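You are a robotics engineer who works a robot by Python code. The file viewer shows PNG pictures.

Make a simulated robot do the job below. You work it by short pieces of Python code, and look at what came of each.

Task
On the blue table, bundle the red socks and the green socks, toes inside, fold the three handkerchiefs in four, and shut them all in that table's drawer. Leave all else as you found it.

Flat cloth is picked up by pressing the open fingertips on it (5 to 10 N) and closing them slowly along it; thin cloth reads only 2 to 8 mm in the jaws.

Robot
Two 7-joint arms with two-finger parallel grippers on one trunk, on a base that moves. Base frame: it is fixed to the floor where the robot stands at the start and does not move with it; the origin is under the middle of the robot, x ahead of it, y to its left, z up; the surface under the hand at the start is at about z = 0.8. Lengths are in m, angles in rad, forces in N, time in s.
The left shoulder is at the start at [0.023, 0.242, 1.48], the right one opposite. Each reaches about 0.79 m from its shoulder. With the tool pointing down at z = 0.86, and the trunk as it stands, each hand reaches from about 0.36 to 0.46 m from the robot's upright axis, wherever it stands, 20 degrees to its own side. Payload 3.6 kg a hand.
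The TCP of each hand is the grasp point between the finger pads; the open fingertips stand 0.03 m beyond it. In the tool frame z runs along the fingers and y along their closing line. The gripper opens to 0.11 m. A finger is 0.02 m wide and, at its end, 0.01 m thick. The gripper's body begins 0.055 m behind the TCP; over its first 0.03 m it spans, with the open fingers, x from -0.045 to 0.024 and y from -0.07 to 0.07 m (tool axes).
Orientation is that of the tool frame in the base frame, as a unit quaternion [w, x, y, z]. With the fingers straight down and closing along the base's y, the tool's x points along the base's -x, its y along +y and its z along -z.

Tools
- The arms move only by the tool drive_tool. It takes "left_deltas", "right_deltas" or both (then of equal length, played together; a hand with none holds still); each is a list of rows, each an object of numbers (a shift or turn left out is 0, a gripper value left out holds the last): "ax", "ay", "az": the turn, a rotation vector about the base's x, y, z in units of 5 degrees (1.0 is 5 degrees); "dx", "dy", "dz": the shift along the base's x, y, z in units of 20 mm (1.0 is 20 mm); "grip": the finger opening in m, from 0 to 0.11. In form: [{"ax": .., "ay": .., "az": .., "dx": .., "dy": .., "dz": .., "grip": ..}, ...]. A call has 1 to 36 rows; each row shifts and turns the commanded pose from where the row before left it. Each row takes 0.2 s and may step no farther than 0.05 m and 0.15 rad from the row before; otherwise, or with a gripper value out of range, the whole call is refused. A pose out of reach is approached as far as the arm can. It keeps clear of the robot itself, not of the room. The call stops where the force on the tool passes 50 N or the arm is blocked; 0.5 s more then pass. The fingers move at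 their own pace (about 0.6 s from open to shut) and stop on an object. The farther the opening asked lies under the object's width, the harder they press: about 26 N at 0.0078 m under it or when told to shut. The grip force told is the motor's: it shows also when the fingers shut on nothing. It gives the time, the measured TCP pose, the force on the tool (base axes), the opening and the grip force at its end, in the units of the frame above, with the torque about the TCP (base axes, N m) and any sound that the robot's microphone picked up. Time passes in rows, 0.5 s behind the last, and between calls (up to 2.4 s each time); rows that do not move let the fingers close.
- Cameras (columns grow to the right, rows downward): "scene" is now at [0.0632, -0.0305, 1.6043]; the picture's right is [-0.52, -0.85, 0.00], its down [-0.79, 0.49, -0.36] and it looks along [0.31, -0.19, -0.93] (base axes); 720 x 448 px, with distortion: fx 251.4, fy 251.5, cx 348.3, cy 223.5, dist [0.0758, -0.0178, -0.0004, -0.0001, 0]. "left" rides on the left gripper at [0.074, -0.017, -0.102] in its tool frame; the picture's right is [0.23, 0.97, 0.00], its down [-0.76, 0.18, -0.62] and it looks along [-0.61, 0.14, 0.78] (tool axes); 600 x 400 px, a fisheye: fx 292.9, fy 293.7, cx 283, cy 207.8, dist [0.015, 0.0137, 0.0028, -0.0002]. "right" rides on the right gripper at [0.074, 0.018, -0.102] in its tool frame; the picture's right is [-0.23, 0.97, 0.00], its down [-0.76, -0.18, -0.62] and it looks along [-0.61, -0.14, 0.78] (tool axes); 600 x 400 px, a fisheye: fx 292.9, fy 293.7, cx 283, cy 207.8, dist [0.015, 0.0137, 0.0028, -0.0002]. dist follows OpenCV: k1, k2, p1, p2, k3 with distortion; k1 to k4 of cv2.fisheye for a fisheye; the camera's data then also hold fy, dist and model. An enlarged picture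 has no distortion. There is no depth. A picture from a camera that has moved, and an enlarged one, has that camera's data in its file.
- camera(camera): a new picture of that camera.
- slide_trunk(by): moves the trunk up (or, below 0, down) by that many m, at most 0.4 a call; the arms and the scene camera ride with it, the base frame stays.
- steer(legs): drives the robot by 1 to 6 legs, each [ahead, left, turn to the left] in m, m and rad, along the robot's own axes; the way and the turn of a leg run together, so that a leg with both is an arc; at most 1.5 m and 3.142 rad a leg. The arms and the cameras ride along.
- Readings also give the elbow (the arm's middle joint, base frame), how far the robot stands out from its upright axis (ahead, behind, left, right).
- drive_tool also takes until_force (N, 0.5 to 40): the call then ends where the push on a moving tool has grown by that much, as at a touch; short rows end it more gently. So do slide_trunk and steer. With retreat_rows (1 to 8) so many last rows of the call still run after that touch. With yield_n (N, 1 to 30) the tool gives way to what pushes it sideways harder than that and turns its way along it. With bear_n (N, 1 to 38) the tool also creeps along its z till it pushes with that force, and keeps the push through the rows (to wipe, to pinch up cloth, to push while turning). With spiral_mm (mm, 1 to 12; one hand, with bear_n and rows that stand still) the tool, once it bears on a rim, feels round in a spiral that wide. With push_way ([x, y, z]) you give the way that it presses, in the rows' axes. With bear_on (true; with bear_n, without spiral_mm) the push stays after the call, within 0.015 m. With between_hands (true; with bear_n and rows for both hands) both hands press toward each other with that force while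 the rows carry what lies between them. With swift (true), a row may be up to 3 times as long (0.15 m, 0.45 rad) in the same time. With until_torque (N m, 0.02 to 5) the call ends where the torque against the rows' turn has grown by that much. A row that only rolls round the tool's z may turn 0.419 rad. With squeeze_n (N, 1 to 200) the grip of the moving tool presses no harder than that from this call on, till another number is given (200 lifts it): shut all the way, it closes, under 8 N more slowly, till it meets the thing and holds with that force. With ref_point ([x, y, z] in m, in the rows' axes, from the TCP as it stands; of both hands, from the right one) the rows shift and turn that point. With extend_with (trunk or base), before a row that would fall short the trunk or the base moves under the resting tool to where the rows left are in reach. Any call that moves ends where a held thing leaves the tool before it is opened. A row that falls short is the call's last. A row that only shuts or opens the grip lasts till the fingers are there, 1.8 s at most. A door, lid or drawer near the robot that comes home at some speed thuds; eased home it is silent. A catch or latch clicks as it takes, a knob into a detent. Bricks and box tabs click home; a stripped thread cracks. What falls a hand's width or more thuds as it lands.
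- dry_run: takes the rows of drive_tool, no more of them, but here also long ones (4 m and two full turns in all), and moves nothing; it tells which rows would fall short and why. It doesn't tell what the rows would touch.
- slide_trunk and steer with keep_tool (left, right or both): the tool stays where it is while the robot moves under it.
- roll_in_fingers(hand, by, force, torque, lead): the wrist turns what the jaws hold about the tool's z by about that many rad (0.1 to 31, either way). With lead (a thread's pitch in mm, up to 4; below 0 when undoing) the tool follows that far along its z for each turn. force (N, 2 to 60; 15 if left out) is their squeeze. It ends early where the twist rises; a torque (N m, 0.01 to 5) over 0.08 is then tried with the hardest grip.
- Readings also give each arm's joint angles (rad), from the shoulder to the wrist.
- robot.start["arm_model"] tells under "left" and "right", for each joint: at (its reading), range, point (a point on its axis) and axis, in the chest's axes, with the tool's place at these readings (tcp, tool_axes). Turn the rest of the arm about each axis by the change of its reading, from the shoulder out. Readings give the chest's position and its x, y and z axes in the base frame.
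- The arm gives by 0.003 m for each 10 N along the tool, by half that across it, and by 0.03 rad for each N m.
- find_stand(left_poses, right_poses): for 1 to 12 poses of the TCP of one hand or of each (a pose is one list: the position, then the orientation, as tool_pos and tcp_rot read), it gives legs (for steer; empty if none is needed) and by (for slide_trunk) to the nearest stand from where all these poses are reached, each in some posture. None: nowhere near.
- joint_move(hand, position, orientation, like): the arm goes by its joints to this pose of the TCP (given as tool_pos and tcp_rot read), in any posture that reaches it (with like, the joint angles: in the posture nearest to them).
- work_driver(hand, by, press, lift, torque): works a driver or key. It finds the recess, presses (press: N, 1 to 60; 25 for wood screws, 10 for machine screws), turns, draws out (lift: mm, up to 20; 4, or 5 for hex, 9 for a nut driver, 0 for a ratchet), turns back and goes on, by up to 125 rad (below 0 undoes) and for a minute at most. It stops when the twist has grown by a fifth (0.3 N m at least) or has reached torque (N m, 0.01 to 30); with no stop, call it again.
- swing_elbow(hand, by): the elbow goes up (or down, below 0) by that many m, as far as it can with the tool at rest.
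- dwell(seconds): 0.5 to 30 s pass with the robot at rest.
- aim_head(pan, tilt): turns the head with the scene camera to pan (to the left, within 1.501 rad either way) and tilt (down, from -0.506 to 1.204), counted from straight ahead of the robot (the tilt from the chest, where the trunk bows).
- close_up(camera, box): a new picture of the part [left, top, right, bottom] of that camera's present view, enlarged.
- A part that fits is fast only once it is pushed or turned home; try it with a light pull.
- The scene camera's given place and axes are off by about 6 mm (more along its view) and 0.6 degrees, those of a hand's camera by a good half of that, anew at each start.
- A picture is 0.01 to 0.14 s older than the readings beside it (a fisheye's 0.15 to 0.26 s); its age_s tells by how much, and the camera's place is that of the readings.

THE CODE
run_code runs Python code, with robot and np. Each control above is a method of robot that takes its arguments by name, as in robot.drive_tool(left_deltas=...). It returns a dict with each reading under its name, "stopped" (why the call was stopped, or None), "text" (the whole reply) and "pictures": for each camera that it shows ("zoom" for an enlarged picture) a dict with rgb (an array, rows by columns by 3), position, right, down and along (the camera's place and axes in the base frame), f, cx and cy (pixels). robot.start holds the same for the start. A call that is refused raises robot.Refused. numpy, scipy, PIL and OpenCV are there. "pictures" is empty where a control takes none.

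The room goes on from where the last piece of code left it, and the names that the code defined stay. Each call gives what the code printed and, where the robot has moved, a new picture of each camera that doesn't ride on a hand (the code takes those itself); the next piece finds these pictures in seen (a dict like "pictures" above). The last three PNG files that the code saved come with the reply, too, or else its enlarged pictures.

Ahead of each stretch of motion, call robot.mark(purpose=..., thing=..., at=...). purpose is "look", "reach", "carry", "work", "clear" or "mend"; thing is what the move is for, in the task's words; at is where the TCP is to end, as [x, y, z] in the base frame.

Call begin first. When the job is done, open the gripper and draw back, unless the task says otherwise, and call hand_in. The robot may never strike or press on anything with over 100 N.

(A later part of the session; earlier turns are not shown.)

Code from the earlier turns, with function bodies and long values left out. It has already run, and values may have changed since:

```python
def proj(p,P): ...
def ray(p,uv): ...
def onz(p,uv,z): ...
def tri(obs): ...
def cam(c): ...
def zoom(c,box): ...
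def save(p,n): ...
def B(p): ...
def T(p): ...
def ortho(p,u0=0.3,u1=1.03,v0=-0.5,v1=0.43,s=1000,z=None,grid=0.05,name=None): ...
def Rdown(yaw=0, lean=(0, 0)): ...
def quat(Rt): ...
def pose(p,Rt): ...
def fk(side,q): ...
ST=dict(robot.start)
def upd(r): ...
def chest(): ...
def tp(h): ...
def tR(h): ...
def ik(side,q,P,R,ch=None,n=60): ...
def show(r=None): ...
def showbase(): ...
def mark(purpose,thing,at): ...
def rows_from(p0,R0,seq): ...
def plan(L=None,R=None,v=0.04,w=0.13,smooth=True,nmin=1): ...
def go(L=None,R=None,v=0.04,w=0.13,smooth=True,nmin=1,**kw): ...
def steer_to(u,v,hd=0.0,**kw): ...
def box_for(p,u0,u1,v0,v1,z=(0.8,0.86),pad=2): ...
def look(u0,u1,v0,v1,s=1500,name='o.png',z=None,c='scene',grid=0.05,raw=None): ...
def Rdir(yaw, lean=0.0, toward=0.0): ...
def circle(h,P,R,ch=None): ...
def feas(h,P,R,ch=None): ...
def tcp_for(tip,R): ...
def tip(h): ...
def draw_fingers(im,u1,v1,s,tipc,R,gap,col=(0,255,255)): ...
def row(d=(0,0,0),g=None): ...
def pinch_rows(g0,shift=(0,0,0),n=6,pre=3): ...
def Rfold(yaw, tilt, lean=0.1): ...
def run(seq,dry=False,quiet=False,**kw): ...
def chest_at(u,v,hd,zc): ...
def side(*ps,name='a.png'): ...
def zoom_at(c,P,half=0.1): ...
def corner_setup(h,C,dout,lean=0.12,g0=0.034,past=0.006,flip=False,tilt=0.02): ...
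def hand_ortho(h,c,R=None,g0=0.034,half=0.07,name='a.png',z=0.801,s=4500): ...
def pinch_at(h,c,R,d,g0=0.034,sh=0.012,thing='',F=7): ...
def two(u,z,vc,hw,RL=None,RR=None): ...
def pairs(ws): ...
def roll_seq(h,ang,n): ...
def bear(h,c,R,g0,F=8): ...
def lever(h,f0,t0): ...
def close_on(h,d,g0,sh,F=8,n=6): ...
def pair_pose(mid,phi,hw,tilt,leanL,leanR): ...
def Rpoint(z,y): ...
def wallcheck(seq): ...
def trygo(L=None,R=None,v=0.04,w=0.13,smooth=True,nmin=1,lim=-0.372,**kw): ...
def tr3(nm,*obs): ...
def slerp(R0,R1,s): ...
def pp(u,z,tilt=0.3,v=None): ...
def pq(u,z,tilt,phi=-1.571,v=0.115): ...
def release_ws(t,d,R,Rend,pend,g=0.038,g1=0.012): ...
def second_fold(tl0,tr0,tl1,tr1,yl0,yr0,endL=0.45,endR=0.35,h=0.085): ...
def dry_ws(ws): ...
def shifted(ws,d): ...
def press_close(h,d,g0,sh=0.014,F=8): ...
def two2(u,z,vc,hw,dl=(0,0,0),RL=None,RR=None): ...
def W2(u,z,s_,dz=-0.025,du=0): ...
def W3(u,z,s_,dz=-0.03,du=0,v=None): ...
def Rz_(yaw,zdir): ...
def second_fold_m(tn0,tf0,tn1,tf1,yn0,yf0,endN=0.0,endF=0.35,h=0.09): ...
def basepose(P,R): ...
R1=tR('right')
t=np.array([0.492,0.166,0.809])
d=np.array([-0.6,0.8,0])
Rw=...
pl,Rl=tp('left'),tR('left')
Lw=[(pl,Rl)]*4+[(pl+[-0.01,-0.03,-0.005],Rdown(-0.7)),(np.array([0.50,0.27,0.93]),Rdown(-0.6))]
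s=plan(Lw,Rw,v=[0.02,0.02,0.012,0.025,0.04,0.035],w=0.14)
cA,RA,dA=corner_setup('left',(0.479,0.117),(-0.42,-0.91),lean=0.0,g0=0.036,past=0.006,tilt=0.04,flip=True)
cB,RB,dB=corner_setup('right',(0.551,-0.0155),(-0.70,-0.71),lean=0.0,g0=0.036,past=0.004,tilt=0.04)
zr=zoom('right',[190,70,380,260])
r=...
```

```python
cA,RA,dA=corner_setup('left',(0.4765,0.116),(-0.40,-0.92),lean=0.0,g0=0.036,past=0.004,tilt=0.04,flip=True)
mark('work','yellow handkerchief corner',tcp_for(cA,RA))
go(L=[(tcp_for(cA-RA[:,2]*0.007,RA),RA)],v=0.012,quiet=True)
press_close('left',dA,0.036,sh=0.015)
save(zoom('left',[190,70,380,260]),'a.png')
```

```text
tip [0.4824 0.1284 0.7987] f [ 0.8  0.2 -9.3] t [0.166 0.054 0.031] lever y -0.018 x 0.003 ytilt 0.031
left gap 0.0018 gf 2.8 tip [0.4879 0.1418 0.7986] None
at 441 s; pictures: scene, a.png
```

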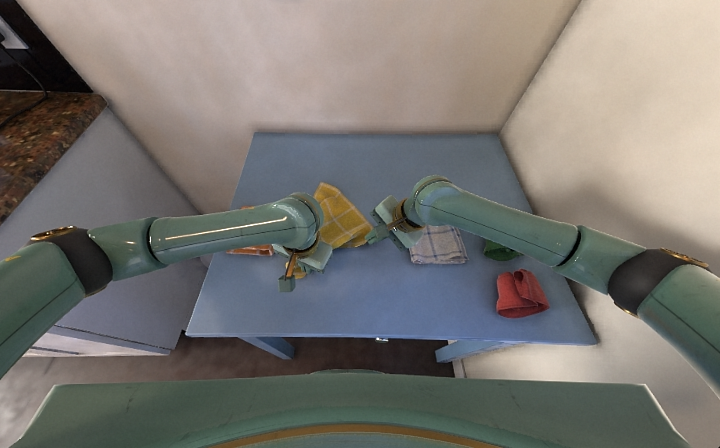

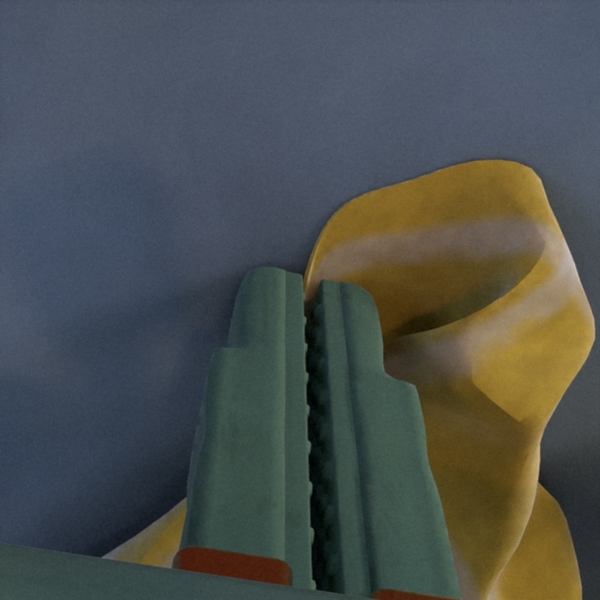

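```python
F_=np.diag([-1.,-1,1])
RLy=Rz_(0.75,(0.14,-0.2,-0.96))@F_; RRy=Rz_(-0.7,(0.14,0.05,-0.96))
tl,tr=tip('left'),tip('right'); Rl,Rr=tR('left'),tR('right')
vc=0.058
tl1=np.array([0.52,vc+0.116,1.105]); tr1=np.array([0.52,vc-0.116,1.105])
ws=[]
for s_,zf,sr in ((0.0,0.10,0.1),(0.25,0.36,0.45),(0.65,0.7,0.8),(1,1,1)):
    a=tl+(tl1-tl)*s_; b=tr+(tr1-tr)*s_; a[2]=b[2]=0.8+0.305*zf
    RL_=Rz_(-0.41+(0.75-np.pi+0.41)*sr,Rl[:,2]*(1-sr)+RLy[:,2]*sr); RR_=slerp(Rr,RRy,min(1,sr*1.5))
    ws.append(((tcp_for(a,RL_),RL_),(tcp_for(b,RR_),RR_)))
print(np.abs(ws[-1][0][1]-RLy).max())
mark('work','yellow handkerchief',ws[-1][0][0])
r=trygo(**pairs(ws),v=[0.015,0.025,0.03,0.03],w=0.14)
if r:
    print(tip('left'),tip('right'))
    side(cam('left'),cam('right'),name='a.png'); pz=zoom_at('scene',(0.52,vc,0.96),0.14); save(pz,'b.png')
```

```text
1.1102230246251565e-16
dry 17 every row is in reach
left p [0.5155 0.1815 1.1307] z [ 0.14 -0.2  -0.97] y [ 0.66 -0.71  0.24] F [ 0.6 -0.4 -0.2] gap 0.0018 gf 3.3 elb [0.43  0.473 1.188] q [ 1.48  0.71 -1.    2.19  2.39 -2.25 -0.16]
right p [ 0.5159 -0.0597  1.1342] z [ 0.14  0.06 -0.99] y [0.63 0.76 0.13] F [-0.3 -0.3  0.3] gap 0.0023 gf 4.0 elb [ 0.452 -0.356  1.288] q [ 1.92  0.63 -1.48  2.14  2.35 -1.95  2.87]
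[0.5197 0.1754 1.1016] [ 0.5201 -0.058   1.1045]
at 446 s; pictures: scene, a.png, b.png
```

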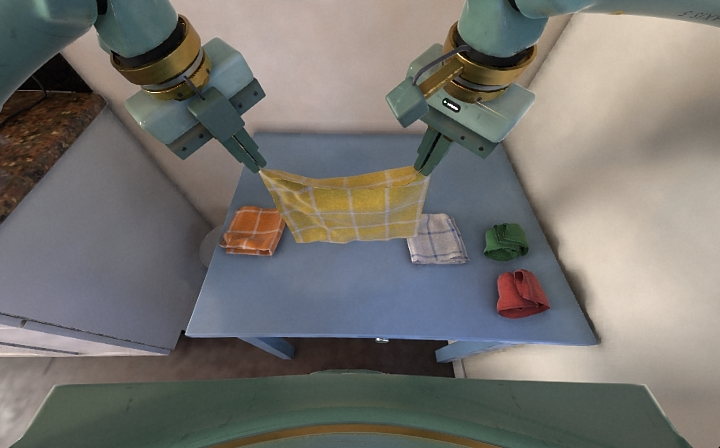

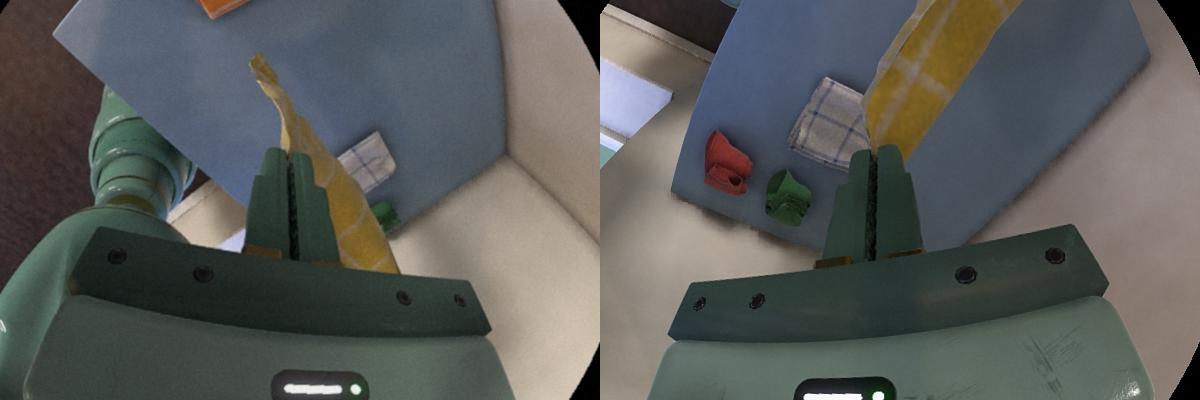

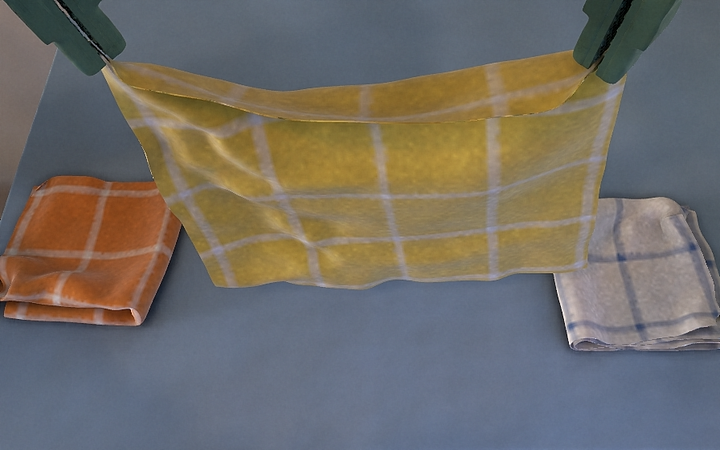

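```python
pL=cam('left'); pR=cam('right')
for z in (0.84,0.85,0.86,0.87): print(z,T(onz(pz,(217,287),z)),T(onz(pz,(585,267),z)))
X1=tr3('BL',(pz,(217,287)),(pL,(251,62)))
side(zoom('left',[220,30,380,190]),zoom('right',[220,0,400,180]),name='a.png')
for uv in [(142,122),(180,197),(222,252),(612,88),(597,158),(587,220)]:
    d=T(onz(pz,uv,0.9)[0])-T(pz['position']); t=(0.522-T(pz['position'])[0])/d[0]; print(uv,(T(pz['position'])+d*t).round(3))
```

```text
0.84 [[0.5404 0.1693 0.84  ]] [[ 0.5621 -0.1141  0.84  ]]
0.85 [[0.5351 0.1669 0.85  ]] [[ 0.5563 -0.111   0.85  ]]
0.86 [[0.5297 0.1645 0.86  ]] [[ 0.5505 -0.1079  0.86  ]]
0.87 [[0.5243 0.1622 0.87  ]] [[ 0.5448 -0.1049  0.87  ]]
BL [0.5249 0.1605 0.8716] [[2.0, -1.7], [-1.5, -0.3]]
(142, 122) [0.522 0.169 1.054]
(180, 197) [0.522 0.164 0.986]
(222, 252) [0.522 0.149 0.923]
(612, 88) [ 0.522 -0.066  1.083]
(597, 158) [ 0.522 -0.072  1.028]
(587, 220) [ 0.522 -0.081  0.967]
at 446 s; pictures: a.png
```

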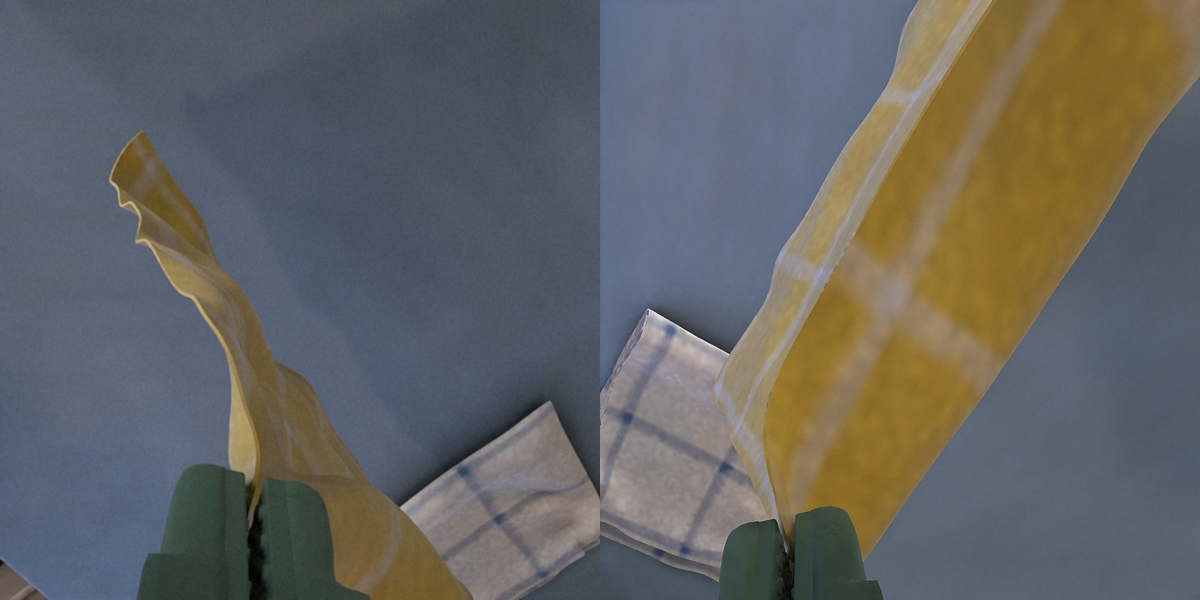

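```python
vc=0.066; hw=0.116
RLv=Rz_(0.75,(0.03,-0.2,-0.97))@F_; RRv=Rz_(-0.7,(0.03,0.03,-0.99))
def W4(u,z,s_,dz=-0.033,du=0): 
    RL_=slerp(RLy,RLv,s_); RR_=slerp(RRy,RRv,s_)
    return (tcp_for([u,vc+hw,z],RL_),RL_),(tcp_for([u+du,vc-hw,z+dz],RR_),RR_)
ws=[W4(0.59,1.11,0.2,-0.03),W4(0.645,1.10,0.4),W4(0.648,1.085,0.5),W4(0.63,1.055,0.7),W4(0.585,1.022,1),W4(0.525,0.975,1,-0.03,0.008),W4(0.465,0.925,1,-0.026,0.018)]
mark('work','yellow handkerchief',ws[-1][0][0])
r=trygo(**pairs(ws),v=[0.03,0.025,0.008,0.018,0.025,0.025,0.02])
if r:
    print(tip('left'),tip('right'))
    side(cam('left'),cam('right'),name='a.png'); zz=look(0.40,0.78,-0.15,0.25,s=2200,name='b.png',z=0.801)
```

```text
dry 21 every row is in reach
left p [0.4643 0.1883 0.954 ] z [ 0.03 -0.21 -0.98] y [ 0.68 -0.71  0.17] F [ 0.4 -0.2  0. ] gap 0.0018 gf 3.2 elb [0.353 0.482 1.052] q [ 0.84  0.75 -0.95  2.31  1.87 -2.13 -0.37]
right p [ 0.4822 -0.051   0.9289] z [ 0.03  0.03 -1.  ] y [0.64 0.76 0.04] F [-0.4  0.   0.4] gap 0.0023 gf 4.1 elb [ 0.453 -0.344  1.143] q [ 1.39  0.59 -1.63  2.15  1.77 -1.8   2.85]
[0.4652 0.182  0.9247] [ 0.4832 -0.0502  0.8989]
at 451 s; pictures: scene, a.png, b.png
```

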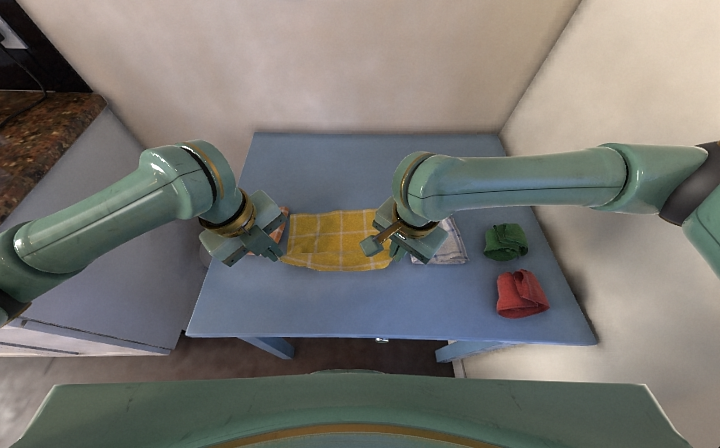

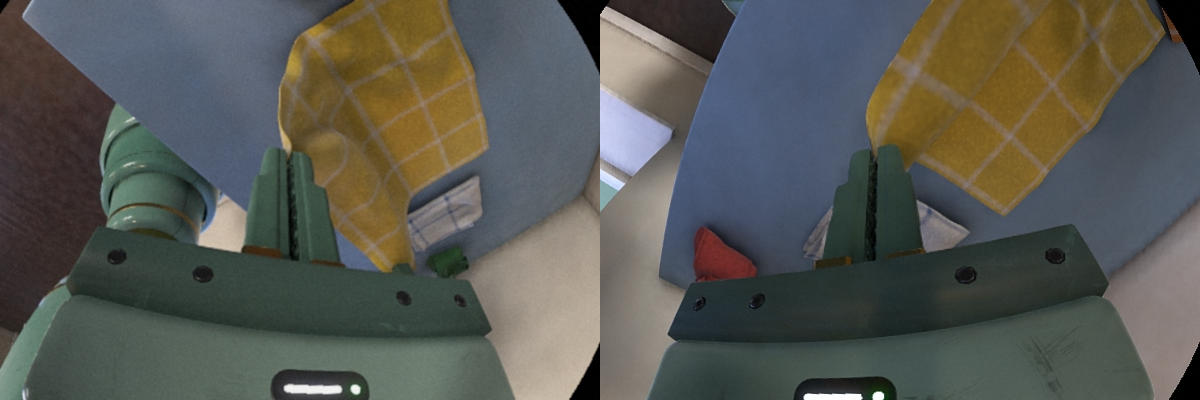

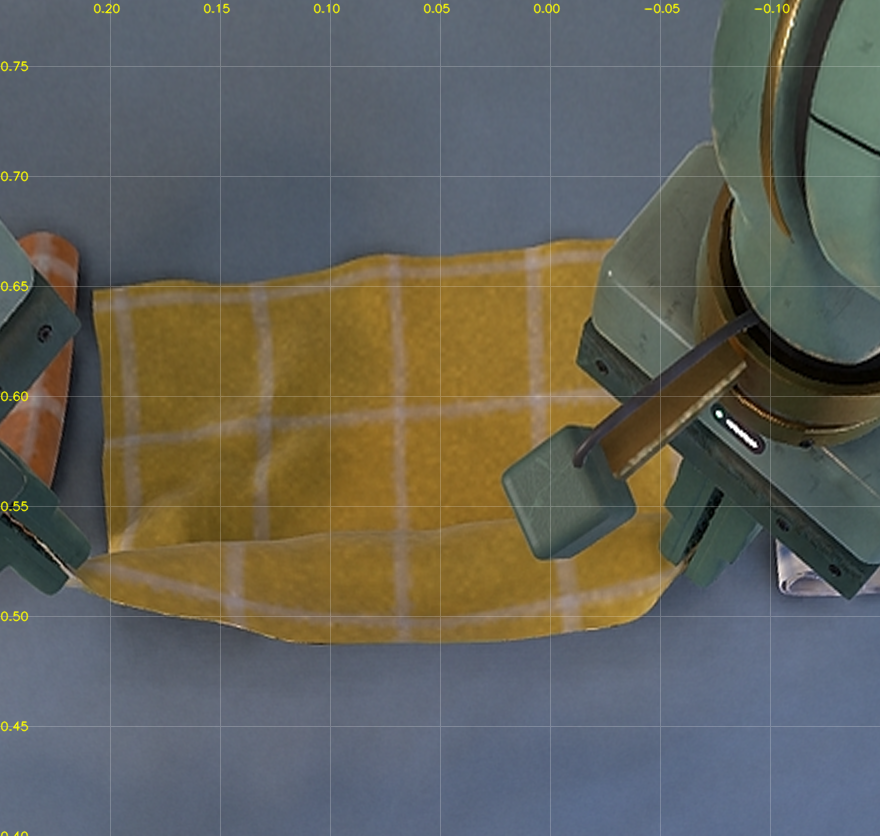

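```python
side(hand_ortho('left',(0.62,0.17),name=None,half=0.06,s=5000),hand_ortho('right',(0.64,-0.04),name=None,half=0.06,s=5000),name='a.png')
side(zoom('left',[220,60,380,220]),zoom('right',[210,50,370,210]),name='b.png')
```

```text
at 451 s; pictures: a.png, b.png
```

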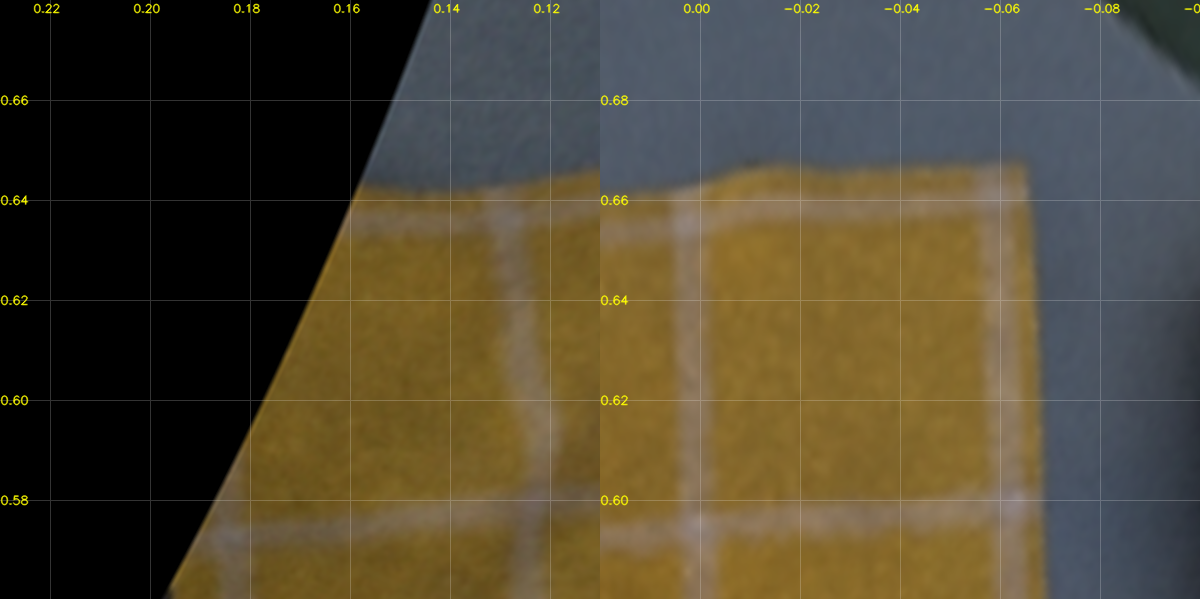

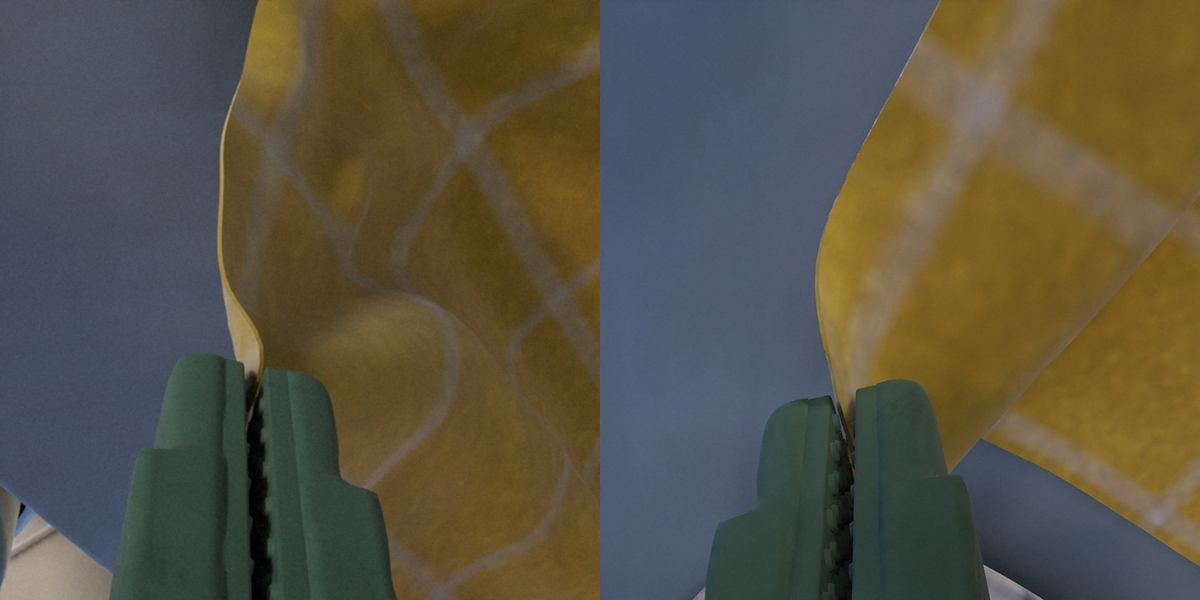

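```python
RLe=Rz_(-1.0,(-0.33,-0.2,-0.92)); RRe=Rz_(-1.3,(-0.28,0.12,-0.95))
Rl,Rr=tR('left'),tR('right')
pts=[((0.508,0.185,0.905),(0.532,-0.052,0.882),0.22),((0.568,0.189,0.872),(0.585,-0.050,0.858),0.57),((0.616,0.191,0.835),(0.628,-0.048,0.83),0.87),((0.636,0.192,0.811),(0.646,-0.047,0.813),1.0)]
ws=[]
for a,b,s_ in pts:
    RL_=slerp(Rl,RLe,s_); RR_=slerp(Rr,RRe,s_); ws.append(((tcp_for(a,RL_),RL_),(tcp_for(b,RR_),RR_)))
mark('work','yellow handkerchief',ws[-1][0][0])
r=trygo(**pairs(ws),v=[0.022,0.024,0.02,0.012],w=0.14)
if r:
    print(tip('left'),tip('right'))
    side(cam('left'),cam('right'),name='a.png'); zz=look(0.46,0.74,-0.13,0.25,s=2400,name='b.png',z=0.803)
```

```text
dry 14 every row is in reach
left p [0.6453 0.1986 0.8386] z [-0.33 -0.2  -0.92] y [ 0.78  0.5  -0.39] F [-0.1  0.3 -0.2] gap 0.0018 gf 3.1 elb [0.447 0.346 1.069] q [ 1.11  0.26 -1.07  0.86  1.96 -2.03  0.15]
right p [ 0.6545 -0.0504  0.8409] z [-0.28  0.12 -0.95] y [ 0.93  0.28 -0.24] F [-0.4  0.1  0. ] gap 0.0023 gf 4.4 elb [ 0.477 -0.226  1.106] q [ 1.29  0.2  -1.51  0.84  2.1  -1.75  2.47]
[0.6353 0.1926 0.811 ] [ 0.6461 -0.0468  0.8123]
at 455 s; pictures: scene, a.png, b.png
```

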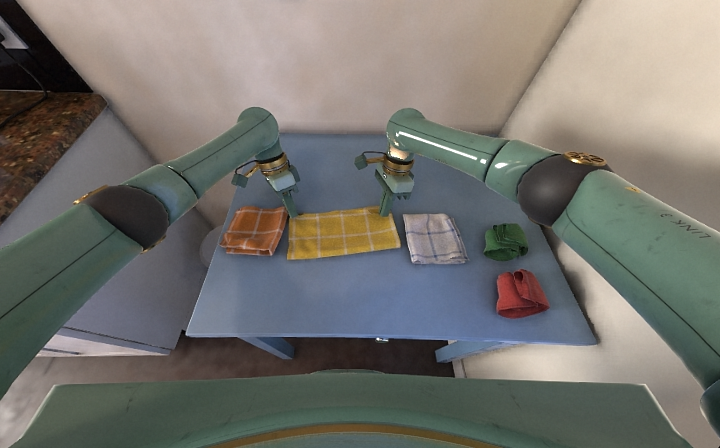

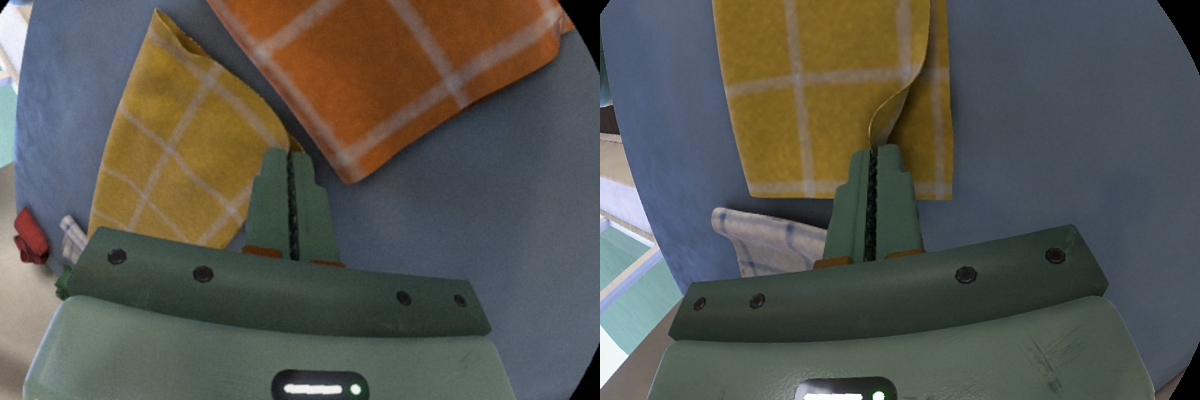

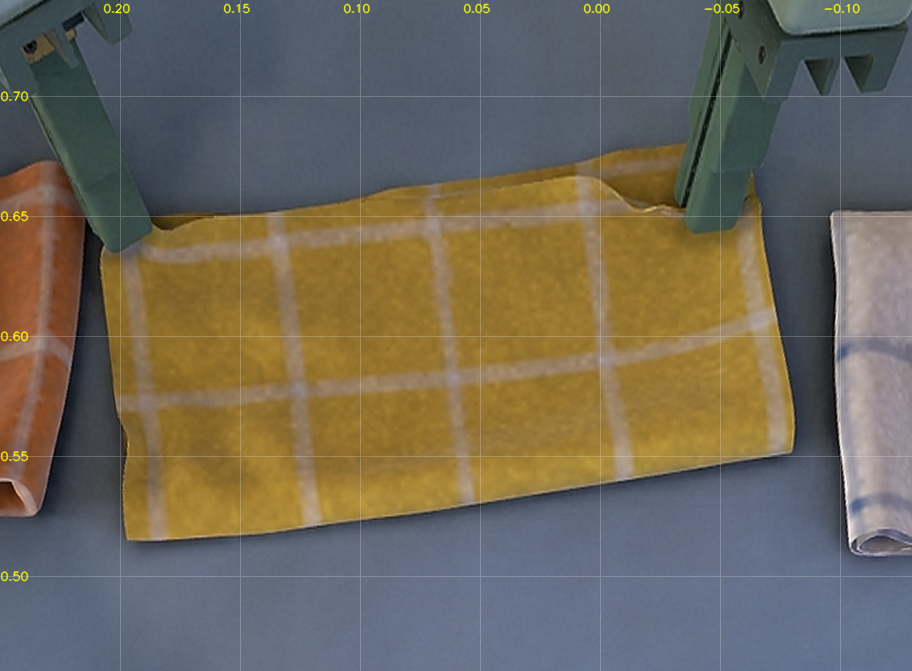

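```python
tl=tip('left'); tr=tip('right')+[0.003,0,-0.001]
dr=np.array([0.8,-0.5,0])
Lw=[(tcp_for(tl+[0.002,0.001,0.0],RLe),RLe,0.012),(tcp_for(tl+[0.003,0.002,0.0],RLe),),(tcp_for(tl+[0.010,0.017,0.0],RLe),),(tcp_for(tl+[0.016,0.012,0.035],RLe),RLe),(np.array([0.61,0.21,0.92]),Rdown(-0.2),0.04),(np.array([0.50,0.225,0.90]),Rfold(0.85,-0.04,0))]
Rw=release_ws(tr,dr,RRe,Rdown(-0.6),np.array([0.68,-0.06,0.92]),g=0.04); Rw.append((np.array([0.68,-0.04,0.95]),Rdown(0.5)))
s=plan(Lw,Rw,v=[0.02,0.02,0.008,0.018,0.035,0.035],w=0.14); print(wallcheck(s)); r=run(s,dry=True)
if 'every row' in r['text'] and wallcheck(s)>-0.372:
    mark('clear','yellow handkerchief',Lw[-1][0]); run(s)
    zz=look(0.46,0.74,-0.13,0.39,s=1900,name='b.png',z=0.803); side(cam('left'),cam('right'),name='a.png')
```

```text
-0.2685799149169127
dry 23 every row is in reach
left p [0.5007 0.2252 0.9   ] z [ 0.03 -0.02 -1.  ] y [-0.75  0.66 -0.03] F [0.5 0.3 0.2] gap 0.0398 gf 0.0 elb [0.38  0.495 1.102] q [ 1.11  0.81 -1.38  2.12  1.7  -1.87  2.7 ]
right p [ 0.6796 -0.0403  0.9501] z [-0.  0. -1.] y [-0.48  0.88  0.  ] F [-0.5 -0.3  0.4] gap 0.0403 gf 0.0 elb [ 0.484 -0.254  1.142] q [ 1.39  0.29 -1.36  1.24  1.9  -1.95  1.06]
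at 460 s; pictures: scene, b.png, a.png
```

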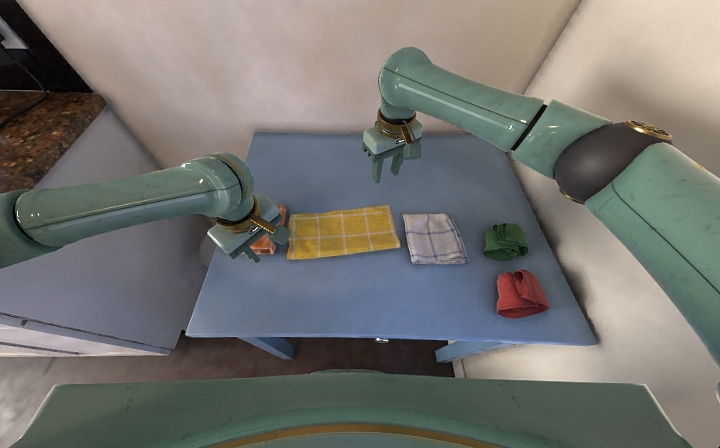

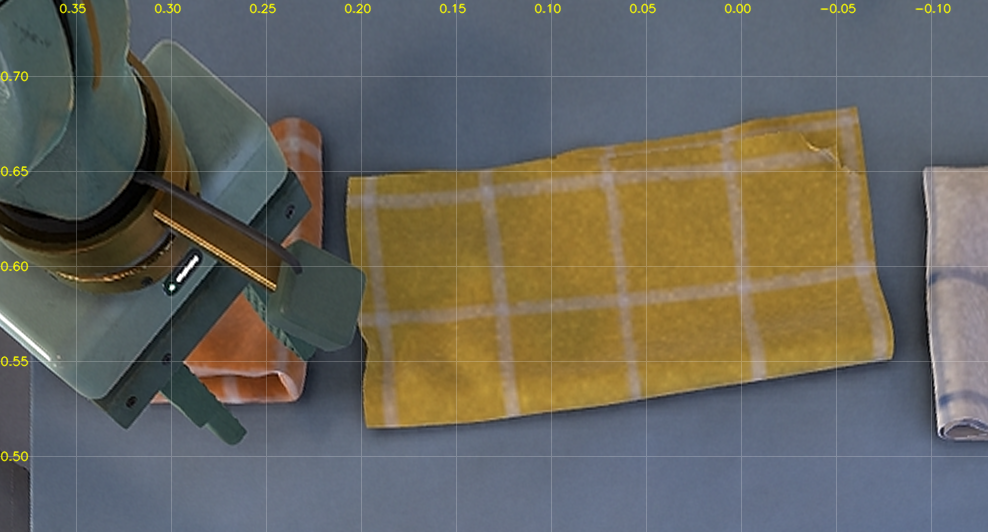

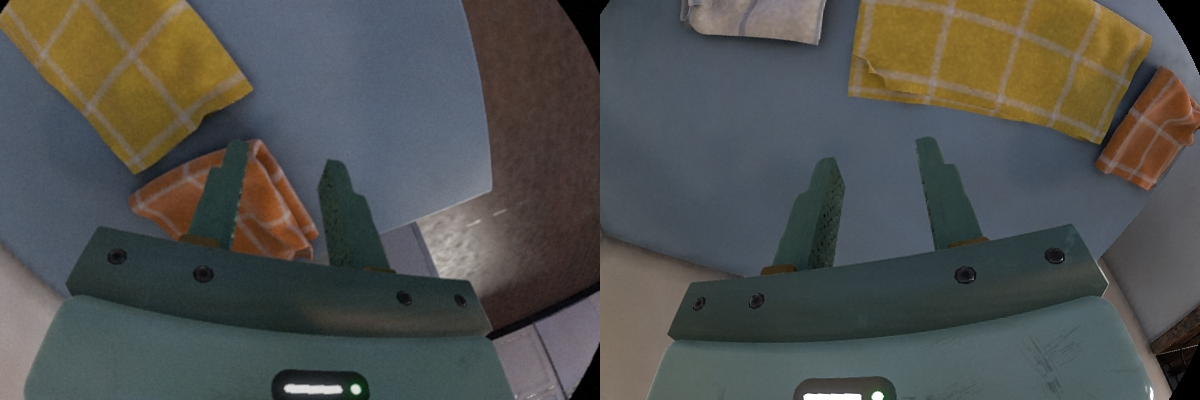

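```python
hand_ortho('left',(0.575,0.19),half=0.09,s=4000,z=0.803,name='a.png')
cN,RN,dN=corner_setup('left',(0.511,0.193),(-0.74,0.67),lean=0.0,g0=0.04,past=0.006,tilt=0.04)
cF,RF,dF=corner_setup('right',(0.641,0.202),(0.74,0.67),lean=0.0,g0=0.04,past=0.005,tilt=0.04)
yl0=np.arctan2(-RN[0,1],RN[1,1]); yr0=np.arctan2(-RF[0,1],RF[1,1]); print(yl0,yr0)
wsf=second_fold(cN-dN*0.015,cF-dF*0.015,np.array([0.565,-0.062,0.817]),np.array([0.655,-0.05,0.817]),yl0,yr0,endL=0,h=0.09)
for bv in (0.105,0.115,0.125):
    ch=chest_at(0.13,bv,0,1.227); print(bv,feas('right',tcp_for(cF,RF),RF,ch)); print('   ',feas('left',*wsf[-1][0],ch))
```

```text
0.8350028272629033 2.3065898263268902
0.105 r d=0.593 worst=-0.008 err=0.000 elb=[ 0.45 -0.01  1.1 ] q=[ 1.19 -0.33 -1.38  0.56  1.54 -1.68 -0.89]
    l d=0.530 worst=0.041 err=0.000 elb=[0.43 0.22 1.07] q=[ 1.15 -0.34 -1.82  1.19  1.04 -1.71  1.54]
0.115 r d=0.587 worst=-0.015 err=0.000 elb=[ 0.45 -0.01  1.09] q=[ 1.18 -0.28 -1.38  0.65  1.54 -1.71 -0.85]
    l d=0.538 worst=0.052 err=0.000 elb=[0.43 0.22 1.08] q=[ 1.15 -0.37 -1.82  1.13  1.03 -1.69  1.52]
0.125 r d=0.582 worst=-0.019 err=0.000 elb=[ 0.45 -0.02  1.08] q=[ 1.17 -0.23 -1.37  0.73  1.55 -1.73 -0.82]
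    l d=0.545 worst=0.063 err=0.001 elb=[0.42 0.22 1.07] q=[ 1.1  -0.4  -1.76  1.08  0.98 -1.7   1.47]
at 460 s; pictures: a.png
```

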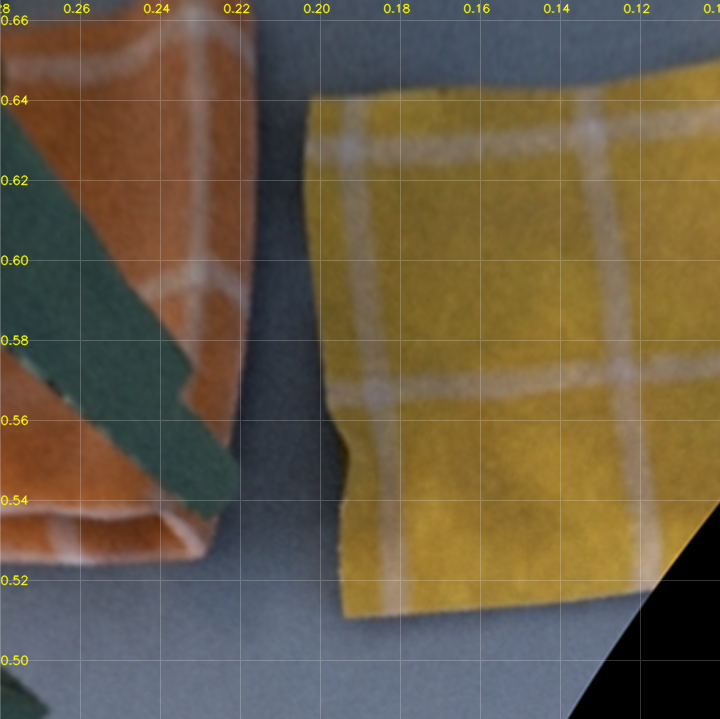

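```python
mark('reach','yellow handkerchief corner',tcp_for(cN,RN))
steer_to(0.128,0.109,0.0,keep_tool='left')
cN,RN,dN=corner_setup('left',(0.511,0.194),(-0.74,0.67),lean=0.0,g0=0.04,past=0.005,tilt=0.04)
r=trygo(L=[(tcp_for(cN+[0,0,0.028],RN),RN)],R=[(np.array([0.675,0.02,0.945]),Rdown(1.2))],v=0.02,w=0.14)
hand_ortho('left',cN,RN,0.04,z=0.803)
```

```text
left p [0.5004 0.2256 0.8999] z [ 0.03 -0.02 -1.  ] y [-0.75  0.66 -0.03] F [0.1 0.2 0.1] gap 0.0398 gf 0.0 elb [0.424 0.51  1.093] q [ 1.16  0.63 -1.44  2.08  1.71 -1.92  2.88]
right p [0.6837 0.0185 0.9499] z [-0.  0. -1.] y [-0.47  0.88  0.  ] F [-0.4 -0.1  0.3] gap 0.0403 gf 0.1 elb [ 0.486 -0.194  1.142] q [ 1.39  0.29 -1.36  1.24  1.9  -1.95  1.06]
base [0.1244 0.1084] hd -0.004 out [0.61, 0.28, 0.46, 0.37] chest [0.1704 0.1092 1.2269] bow [ 0.9935  0.0005 -0.1144] [-0.34, 0.423] [0.002, 0.998]
dry 6 every row is in reach
left p [0.5204 0.1841 0.859 ] z [ 0.03 -0.02 -1.  ] y [-0.74  0.67 -0.04] F [ 0.6 -0.2  0. ] gap 0.0398 gf 0.0 elb [0.434 0.466 1.066] q [ 1.1   0.47 -1.46  1.87  1.59 -1.86  2.8 ]
right p [0.675  0.0193 0.9449] z [-0.  0. -1.] y [-0.93  0.36  0.  ] F [-0.4 -0.2  0.1] gap 0.0403 gf 0.1 elb [ 0.481 -0.195  1.128] q [ 1.34  0.29 -1.29  1.28  1.87 -2.    0.39]
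at 464 s; pictures: scene, a.png
```

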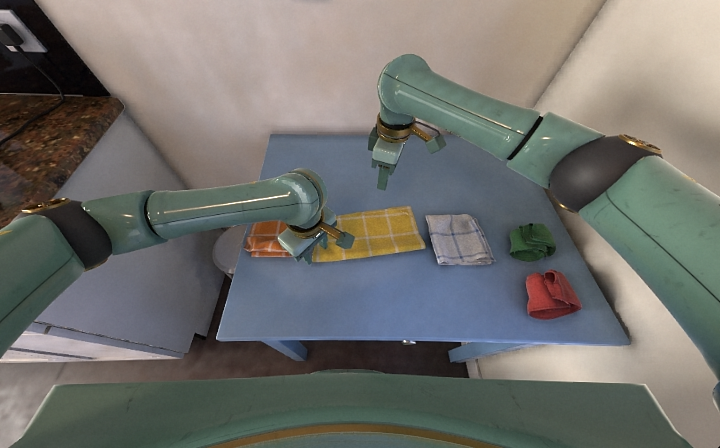

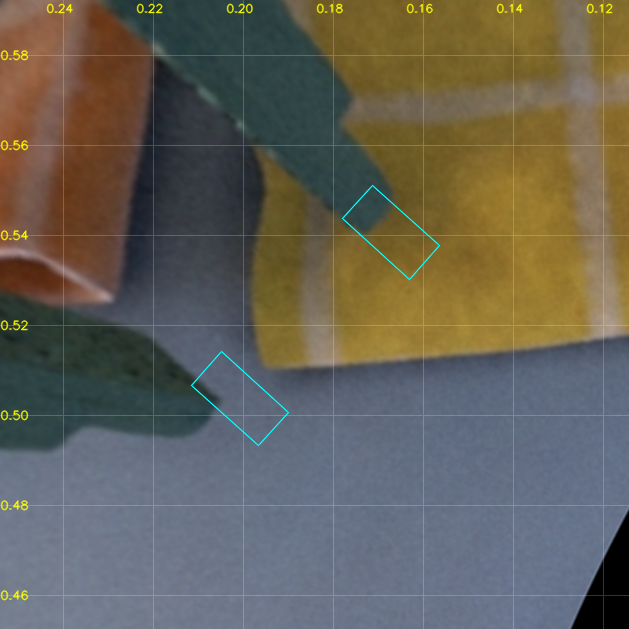

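```python
cN,RN,dN=corner_setup('left',(0.511,0.195),(-0.74,0.67),lean=0.0,g0=0.04,past=0.006,tilt=0.04)
mark('work','yellow handkerchief corner',tcp_for(cN,RN))
go(L=[(tcp_for(cN-RN[:,2]*0.007,RN),RN)],R=[(np.array([0.675,0.03,0.94]),Rdown(1.55))],v=0.012,w=0.14,quiet=True)
press_close('left',dN,0.04,sh=0.018)
zl=zoom('left',[190,70,380,260])
if ST['left_finger_gap']<0.006:
    tn0=tip('left')+[0,0,0.010]; RNb=Rdir(yl0,0.6,-0.4); Rm=slerp(tR('left'),RNb,0.6)
    cF,RF,dF=corner_setup('right',(0.641,0.202),(0.78,0.62),lean=0.0,g0=0.04,past=0.005,tilt=0.04)
    mark('reach','yellow handkerchief corner',tcp_for(cF,RF))
    r=trygo(L=[(tcp_for(tn0,Rm),Rm),(tcp_for(tn0,RNb),RNb),(tcp_for(tn0,RNb),RNb)],R=[(np.array([0.668,0.075,0.925]),Rdown(2.0)),(np.array([0.655,0.14,0.895]),RF),(tcp_for(cF+[0,-0.006,0.028],RF),RF)],v=0.025)
    side(zl,hand_ortho('right',cF,RF,0.04,z=0.803,name=None),name='a.png')
else: save(zl,'a.png')
```

```text
tip [0.5217 0.1862 0.7987] f [ 0.1  1.9 -9.4] t [-0.279 -0.009  0.029] lever y 0.024 x -0.001 ytilt -0.036
left gap 0.0021 gf 25.8 tip [0.5353 0.1733 0.7989] None
dry 10 every row is in reach
left p [0.5202 0.1803 0.831 ] z [ 0.52 -0.22 -0.83] y [-0.59  0.61 -0.53] F [ 0.6 -0.1 -0.1] gap 0.0021 gf 25.7 elb [0.346 0.501 0.999] q [ 0.7   0.59 -1.36  2.08  0.63 -1.53  2.72]
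right p [0.6306 0.1876 0.8591] z [-0.03 -0.03 -1.  ] y [-0.78 -0.62  0.04] F [-0.6 -0.3  0.5] gap 0.0403 gf 0.0 elb [ 0.455 -0.03   1.093] q [ 1.2  -0.24 -1.31  0.76  1.57 -1.83 -0.69]
at 470 s; pictures: scene, a.png
```

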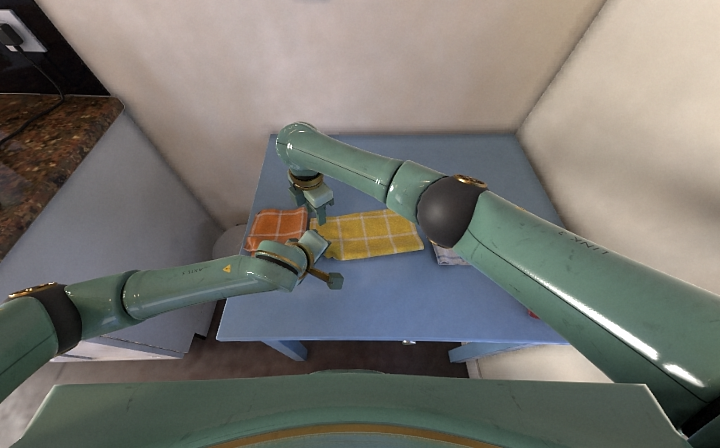

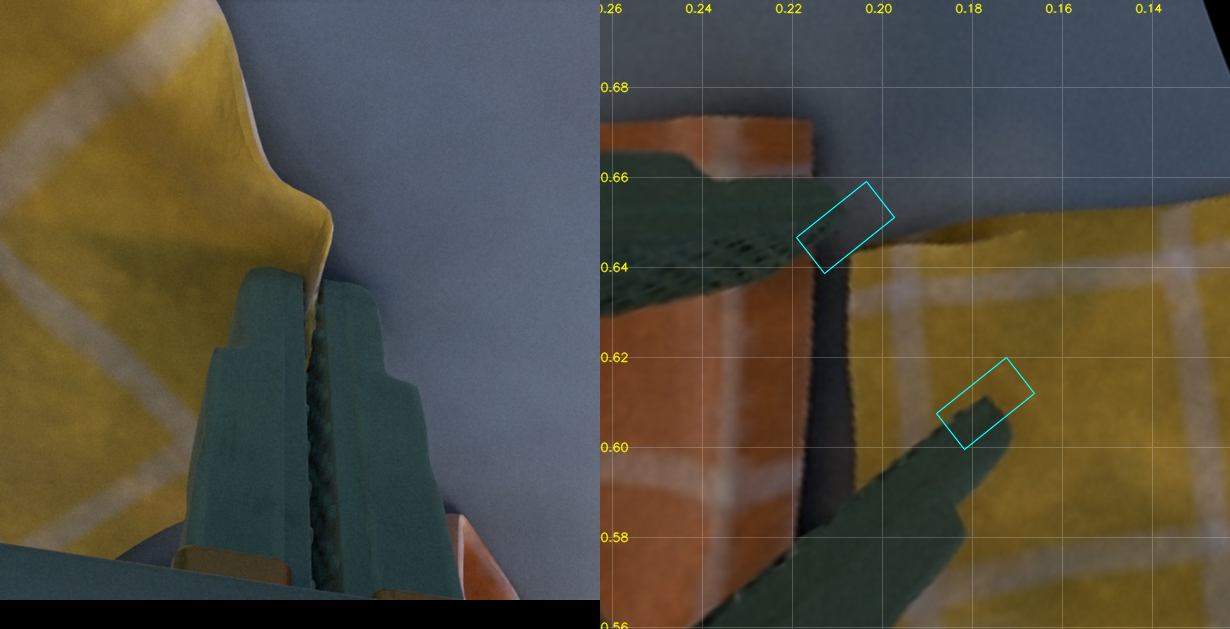

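```python
cF,RF,dF=corner_setup('right',(0.644,0.207),(0.78,0.62),lean=0.0,g0=0.04,past=0.005,tilt=0.04)
Rw=[(tcp_for(cF+[0.003,-0.013,0.014],RF),RF),(tcp_for(cF+[0.003,-0.012,0.0075],RF),RF),(tcp_for(cF+[0.001,0.009,0.0075],RF),RF),(tcp_for(cF+[0.001,0.009,0.0075],RF),RF),(tcp_for(cF+[0,0,0.007],RF),RF)]
mark('reach','yellow handkerchief corner',tcp_for(cF,RF))
r=trygo(R=Rw,v=[0.015,0.008,0.008,0.01,0.01])
side(hand_ortho('right',cF,RF,0.04,z=0.803,name=None),zoom('right',[190,70,380,260]),name='a.png')
```

```text
dry 8 every row is in reach
left p [0.5203 0.1805 0.8309] z [ 0.52 -0.22 -0.83] y [-0.59  0.61 -0.53] F [ 0.4 -0.   0.1] gap 0.0021 gf 25.8 elb [0.347 0.501 0.999] q [ 0.7   0.59 -1.36  2.08  0.63 -1.53  2.72]
right p [0.6334 0.1983 0.8385] z [-0.03 -0.02 -1.  ] y [-0.78 -0.62  0.04] F [-0.4  0.   0.2] gap 0.0403 gf 0.0 elb [ 0.444 -0.     1.097] q [ 1.19 -0.35 -1.31  0.55  1.5  -1.71 -0.83]
at 472 s; pictures: scene, a.png
```

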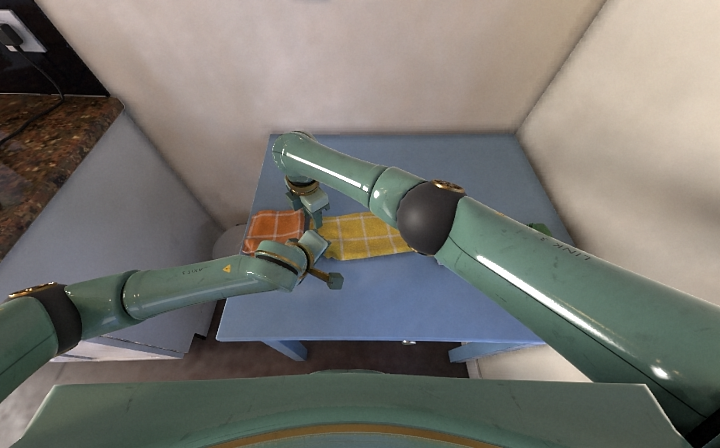

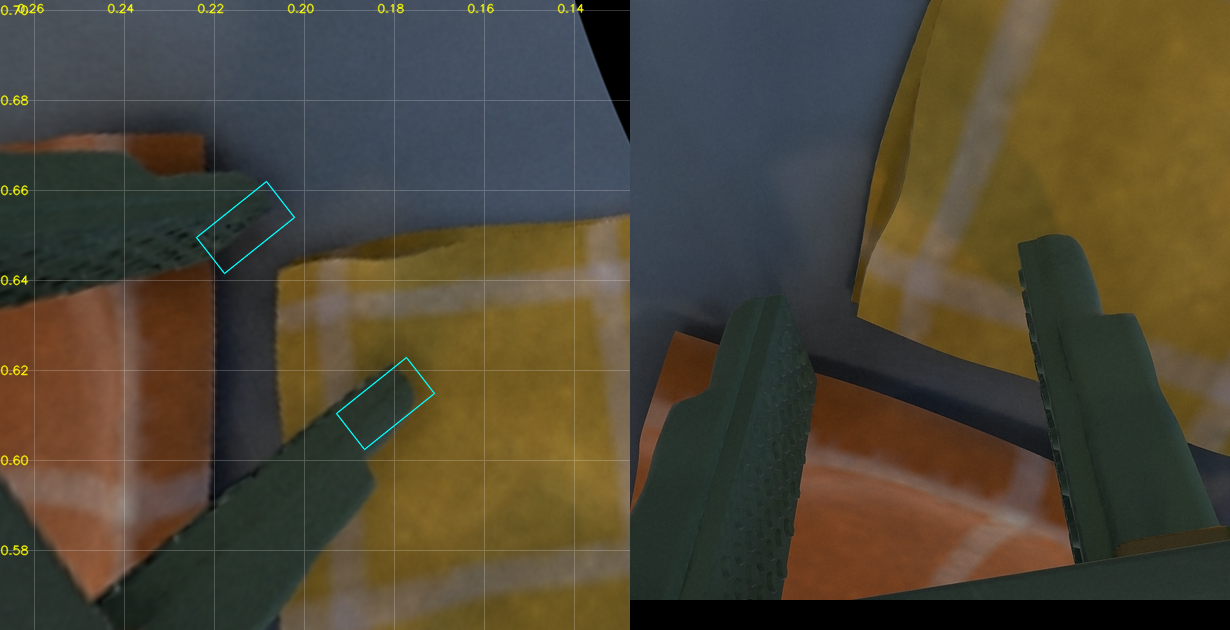

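```python
cF,RF,dF=corner_setup('right',(0.643,0.2035),(0.78,0.62),lean=0.0,g0=0.04,past=0.005,tilt=0.04)
mark('work','yellow handkerchief corner',tcp_for(cF,RF))
go(R=[(tcp_for(cF+[0,0,0.004],RF),RF)],v=0.012,quiet=True)
press_close('right',dF,0.04,sh=0.015)
save(zoom('right',[190,70,380,260]),'a.png')
```

```text
tip [0.6307 0.1943 0.7996] f [ 0.   4.9 -9.2] t [0.017 0.014 0.001] lever y -0.018 x 0.001 ytilt 0.036
right gap 0.0037 gf 3.8 tip [0.6195 0.186  0.8   ] None
at 476 s; pictures: scene, a.png
```

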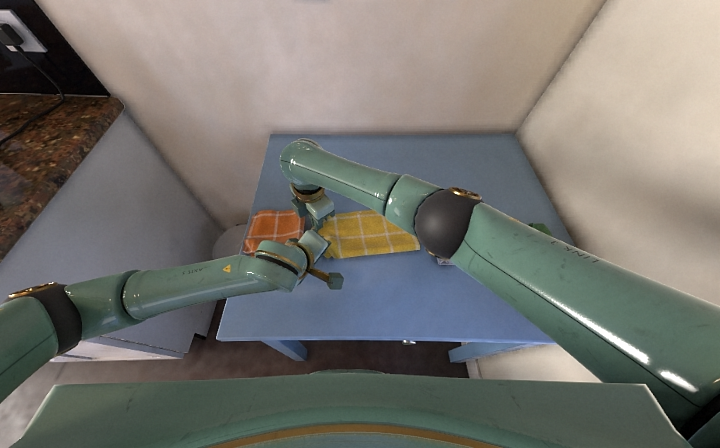

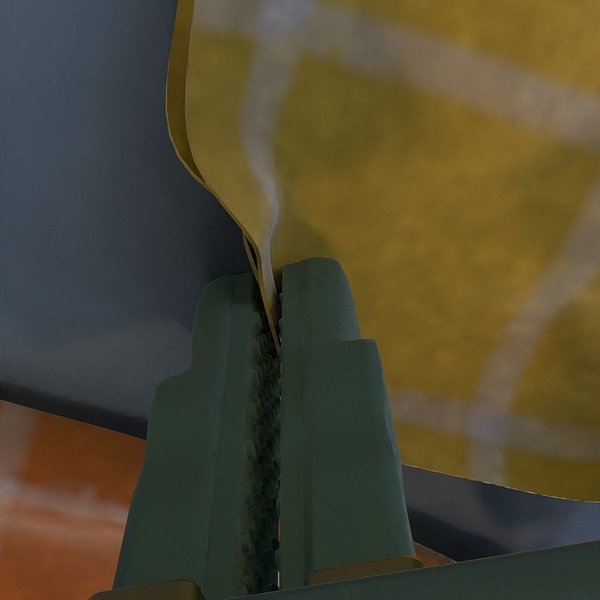

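```python
tn0=tip('left'); tf0=tip('right')+[0,0,0.003]
yr0=np.arctan2(-RF[0,1],RF[1,1])
tn1=np.array([0.568,-0.053,0.818]); tf1=np.array([0.653,-0.041,0.817])
wsf=second_fold(tn0,tf0,tn1,tf1,yl0,yr0+0.1,endL=0,h=0.09)
dry_ws(wsf)
mark('work','yellow handkerchief',wsf[-1][0][0])
r=trygo(**pairs(wsf[:-1]),v=0.025,w=0.13)
side(cam('left'),cam('right'),name='a.png')
side(hand_ortho('left',(0.57,-0.03),name=None,half=0.08,s=4000,z=0.803),hand_ortho('right',(0.64,-0.03),name=None,half=0.08,s=4000,z=0.803),name='b.png')
print(tip('left'),tip('right'))
```

```text
every row is in reach
wall -0.266823524384629
dry 16 every row is in reach
END ERROR 0.004
left p [ 0.5507 -0.0469  0.8739] z [ 0.56 -0.01 -0.83] y [0.53 0.77 0.35] F [1.1 0.1 0.2] gap 0.0021 gf 26.1 elb [0.438 0.242 1.069] q [ 1.14 -0.26 -1.68  1.33  1.04 -1.86  1.57]
right p [ 0.6557 -0.0458  0.8722] z [-0.14  0.31 -0.94] y [ 0.64 -0.7  -0.32] F [-1.3 -0.3  0.6] gap 0.0023 gf 26.1 elb [ 0.425 -0.238  1.047] q [ 0.97  0.42 -0.86  1.24  1.82 -1.96 -2.66]
[ 0.5676 -0.0472  0.8491] [ 0.6516 -0.0366  0.8439]
at 480 s; pictures: scene, a.png, b.png
```

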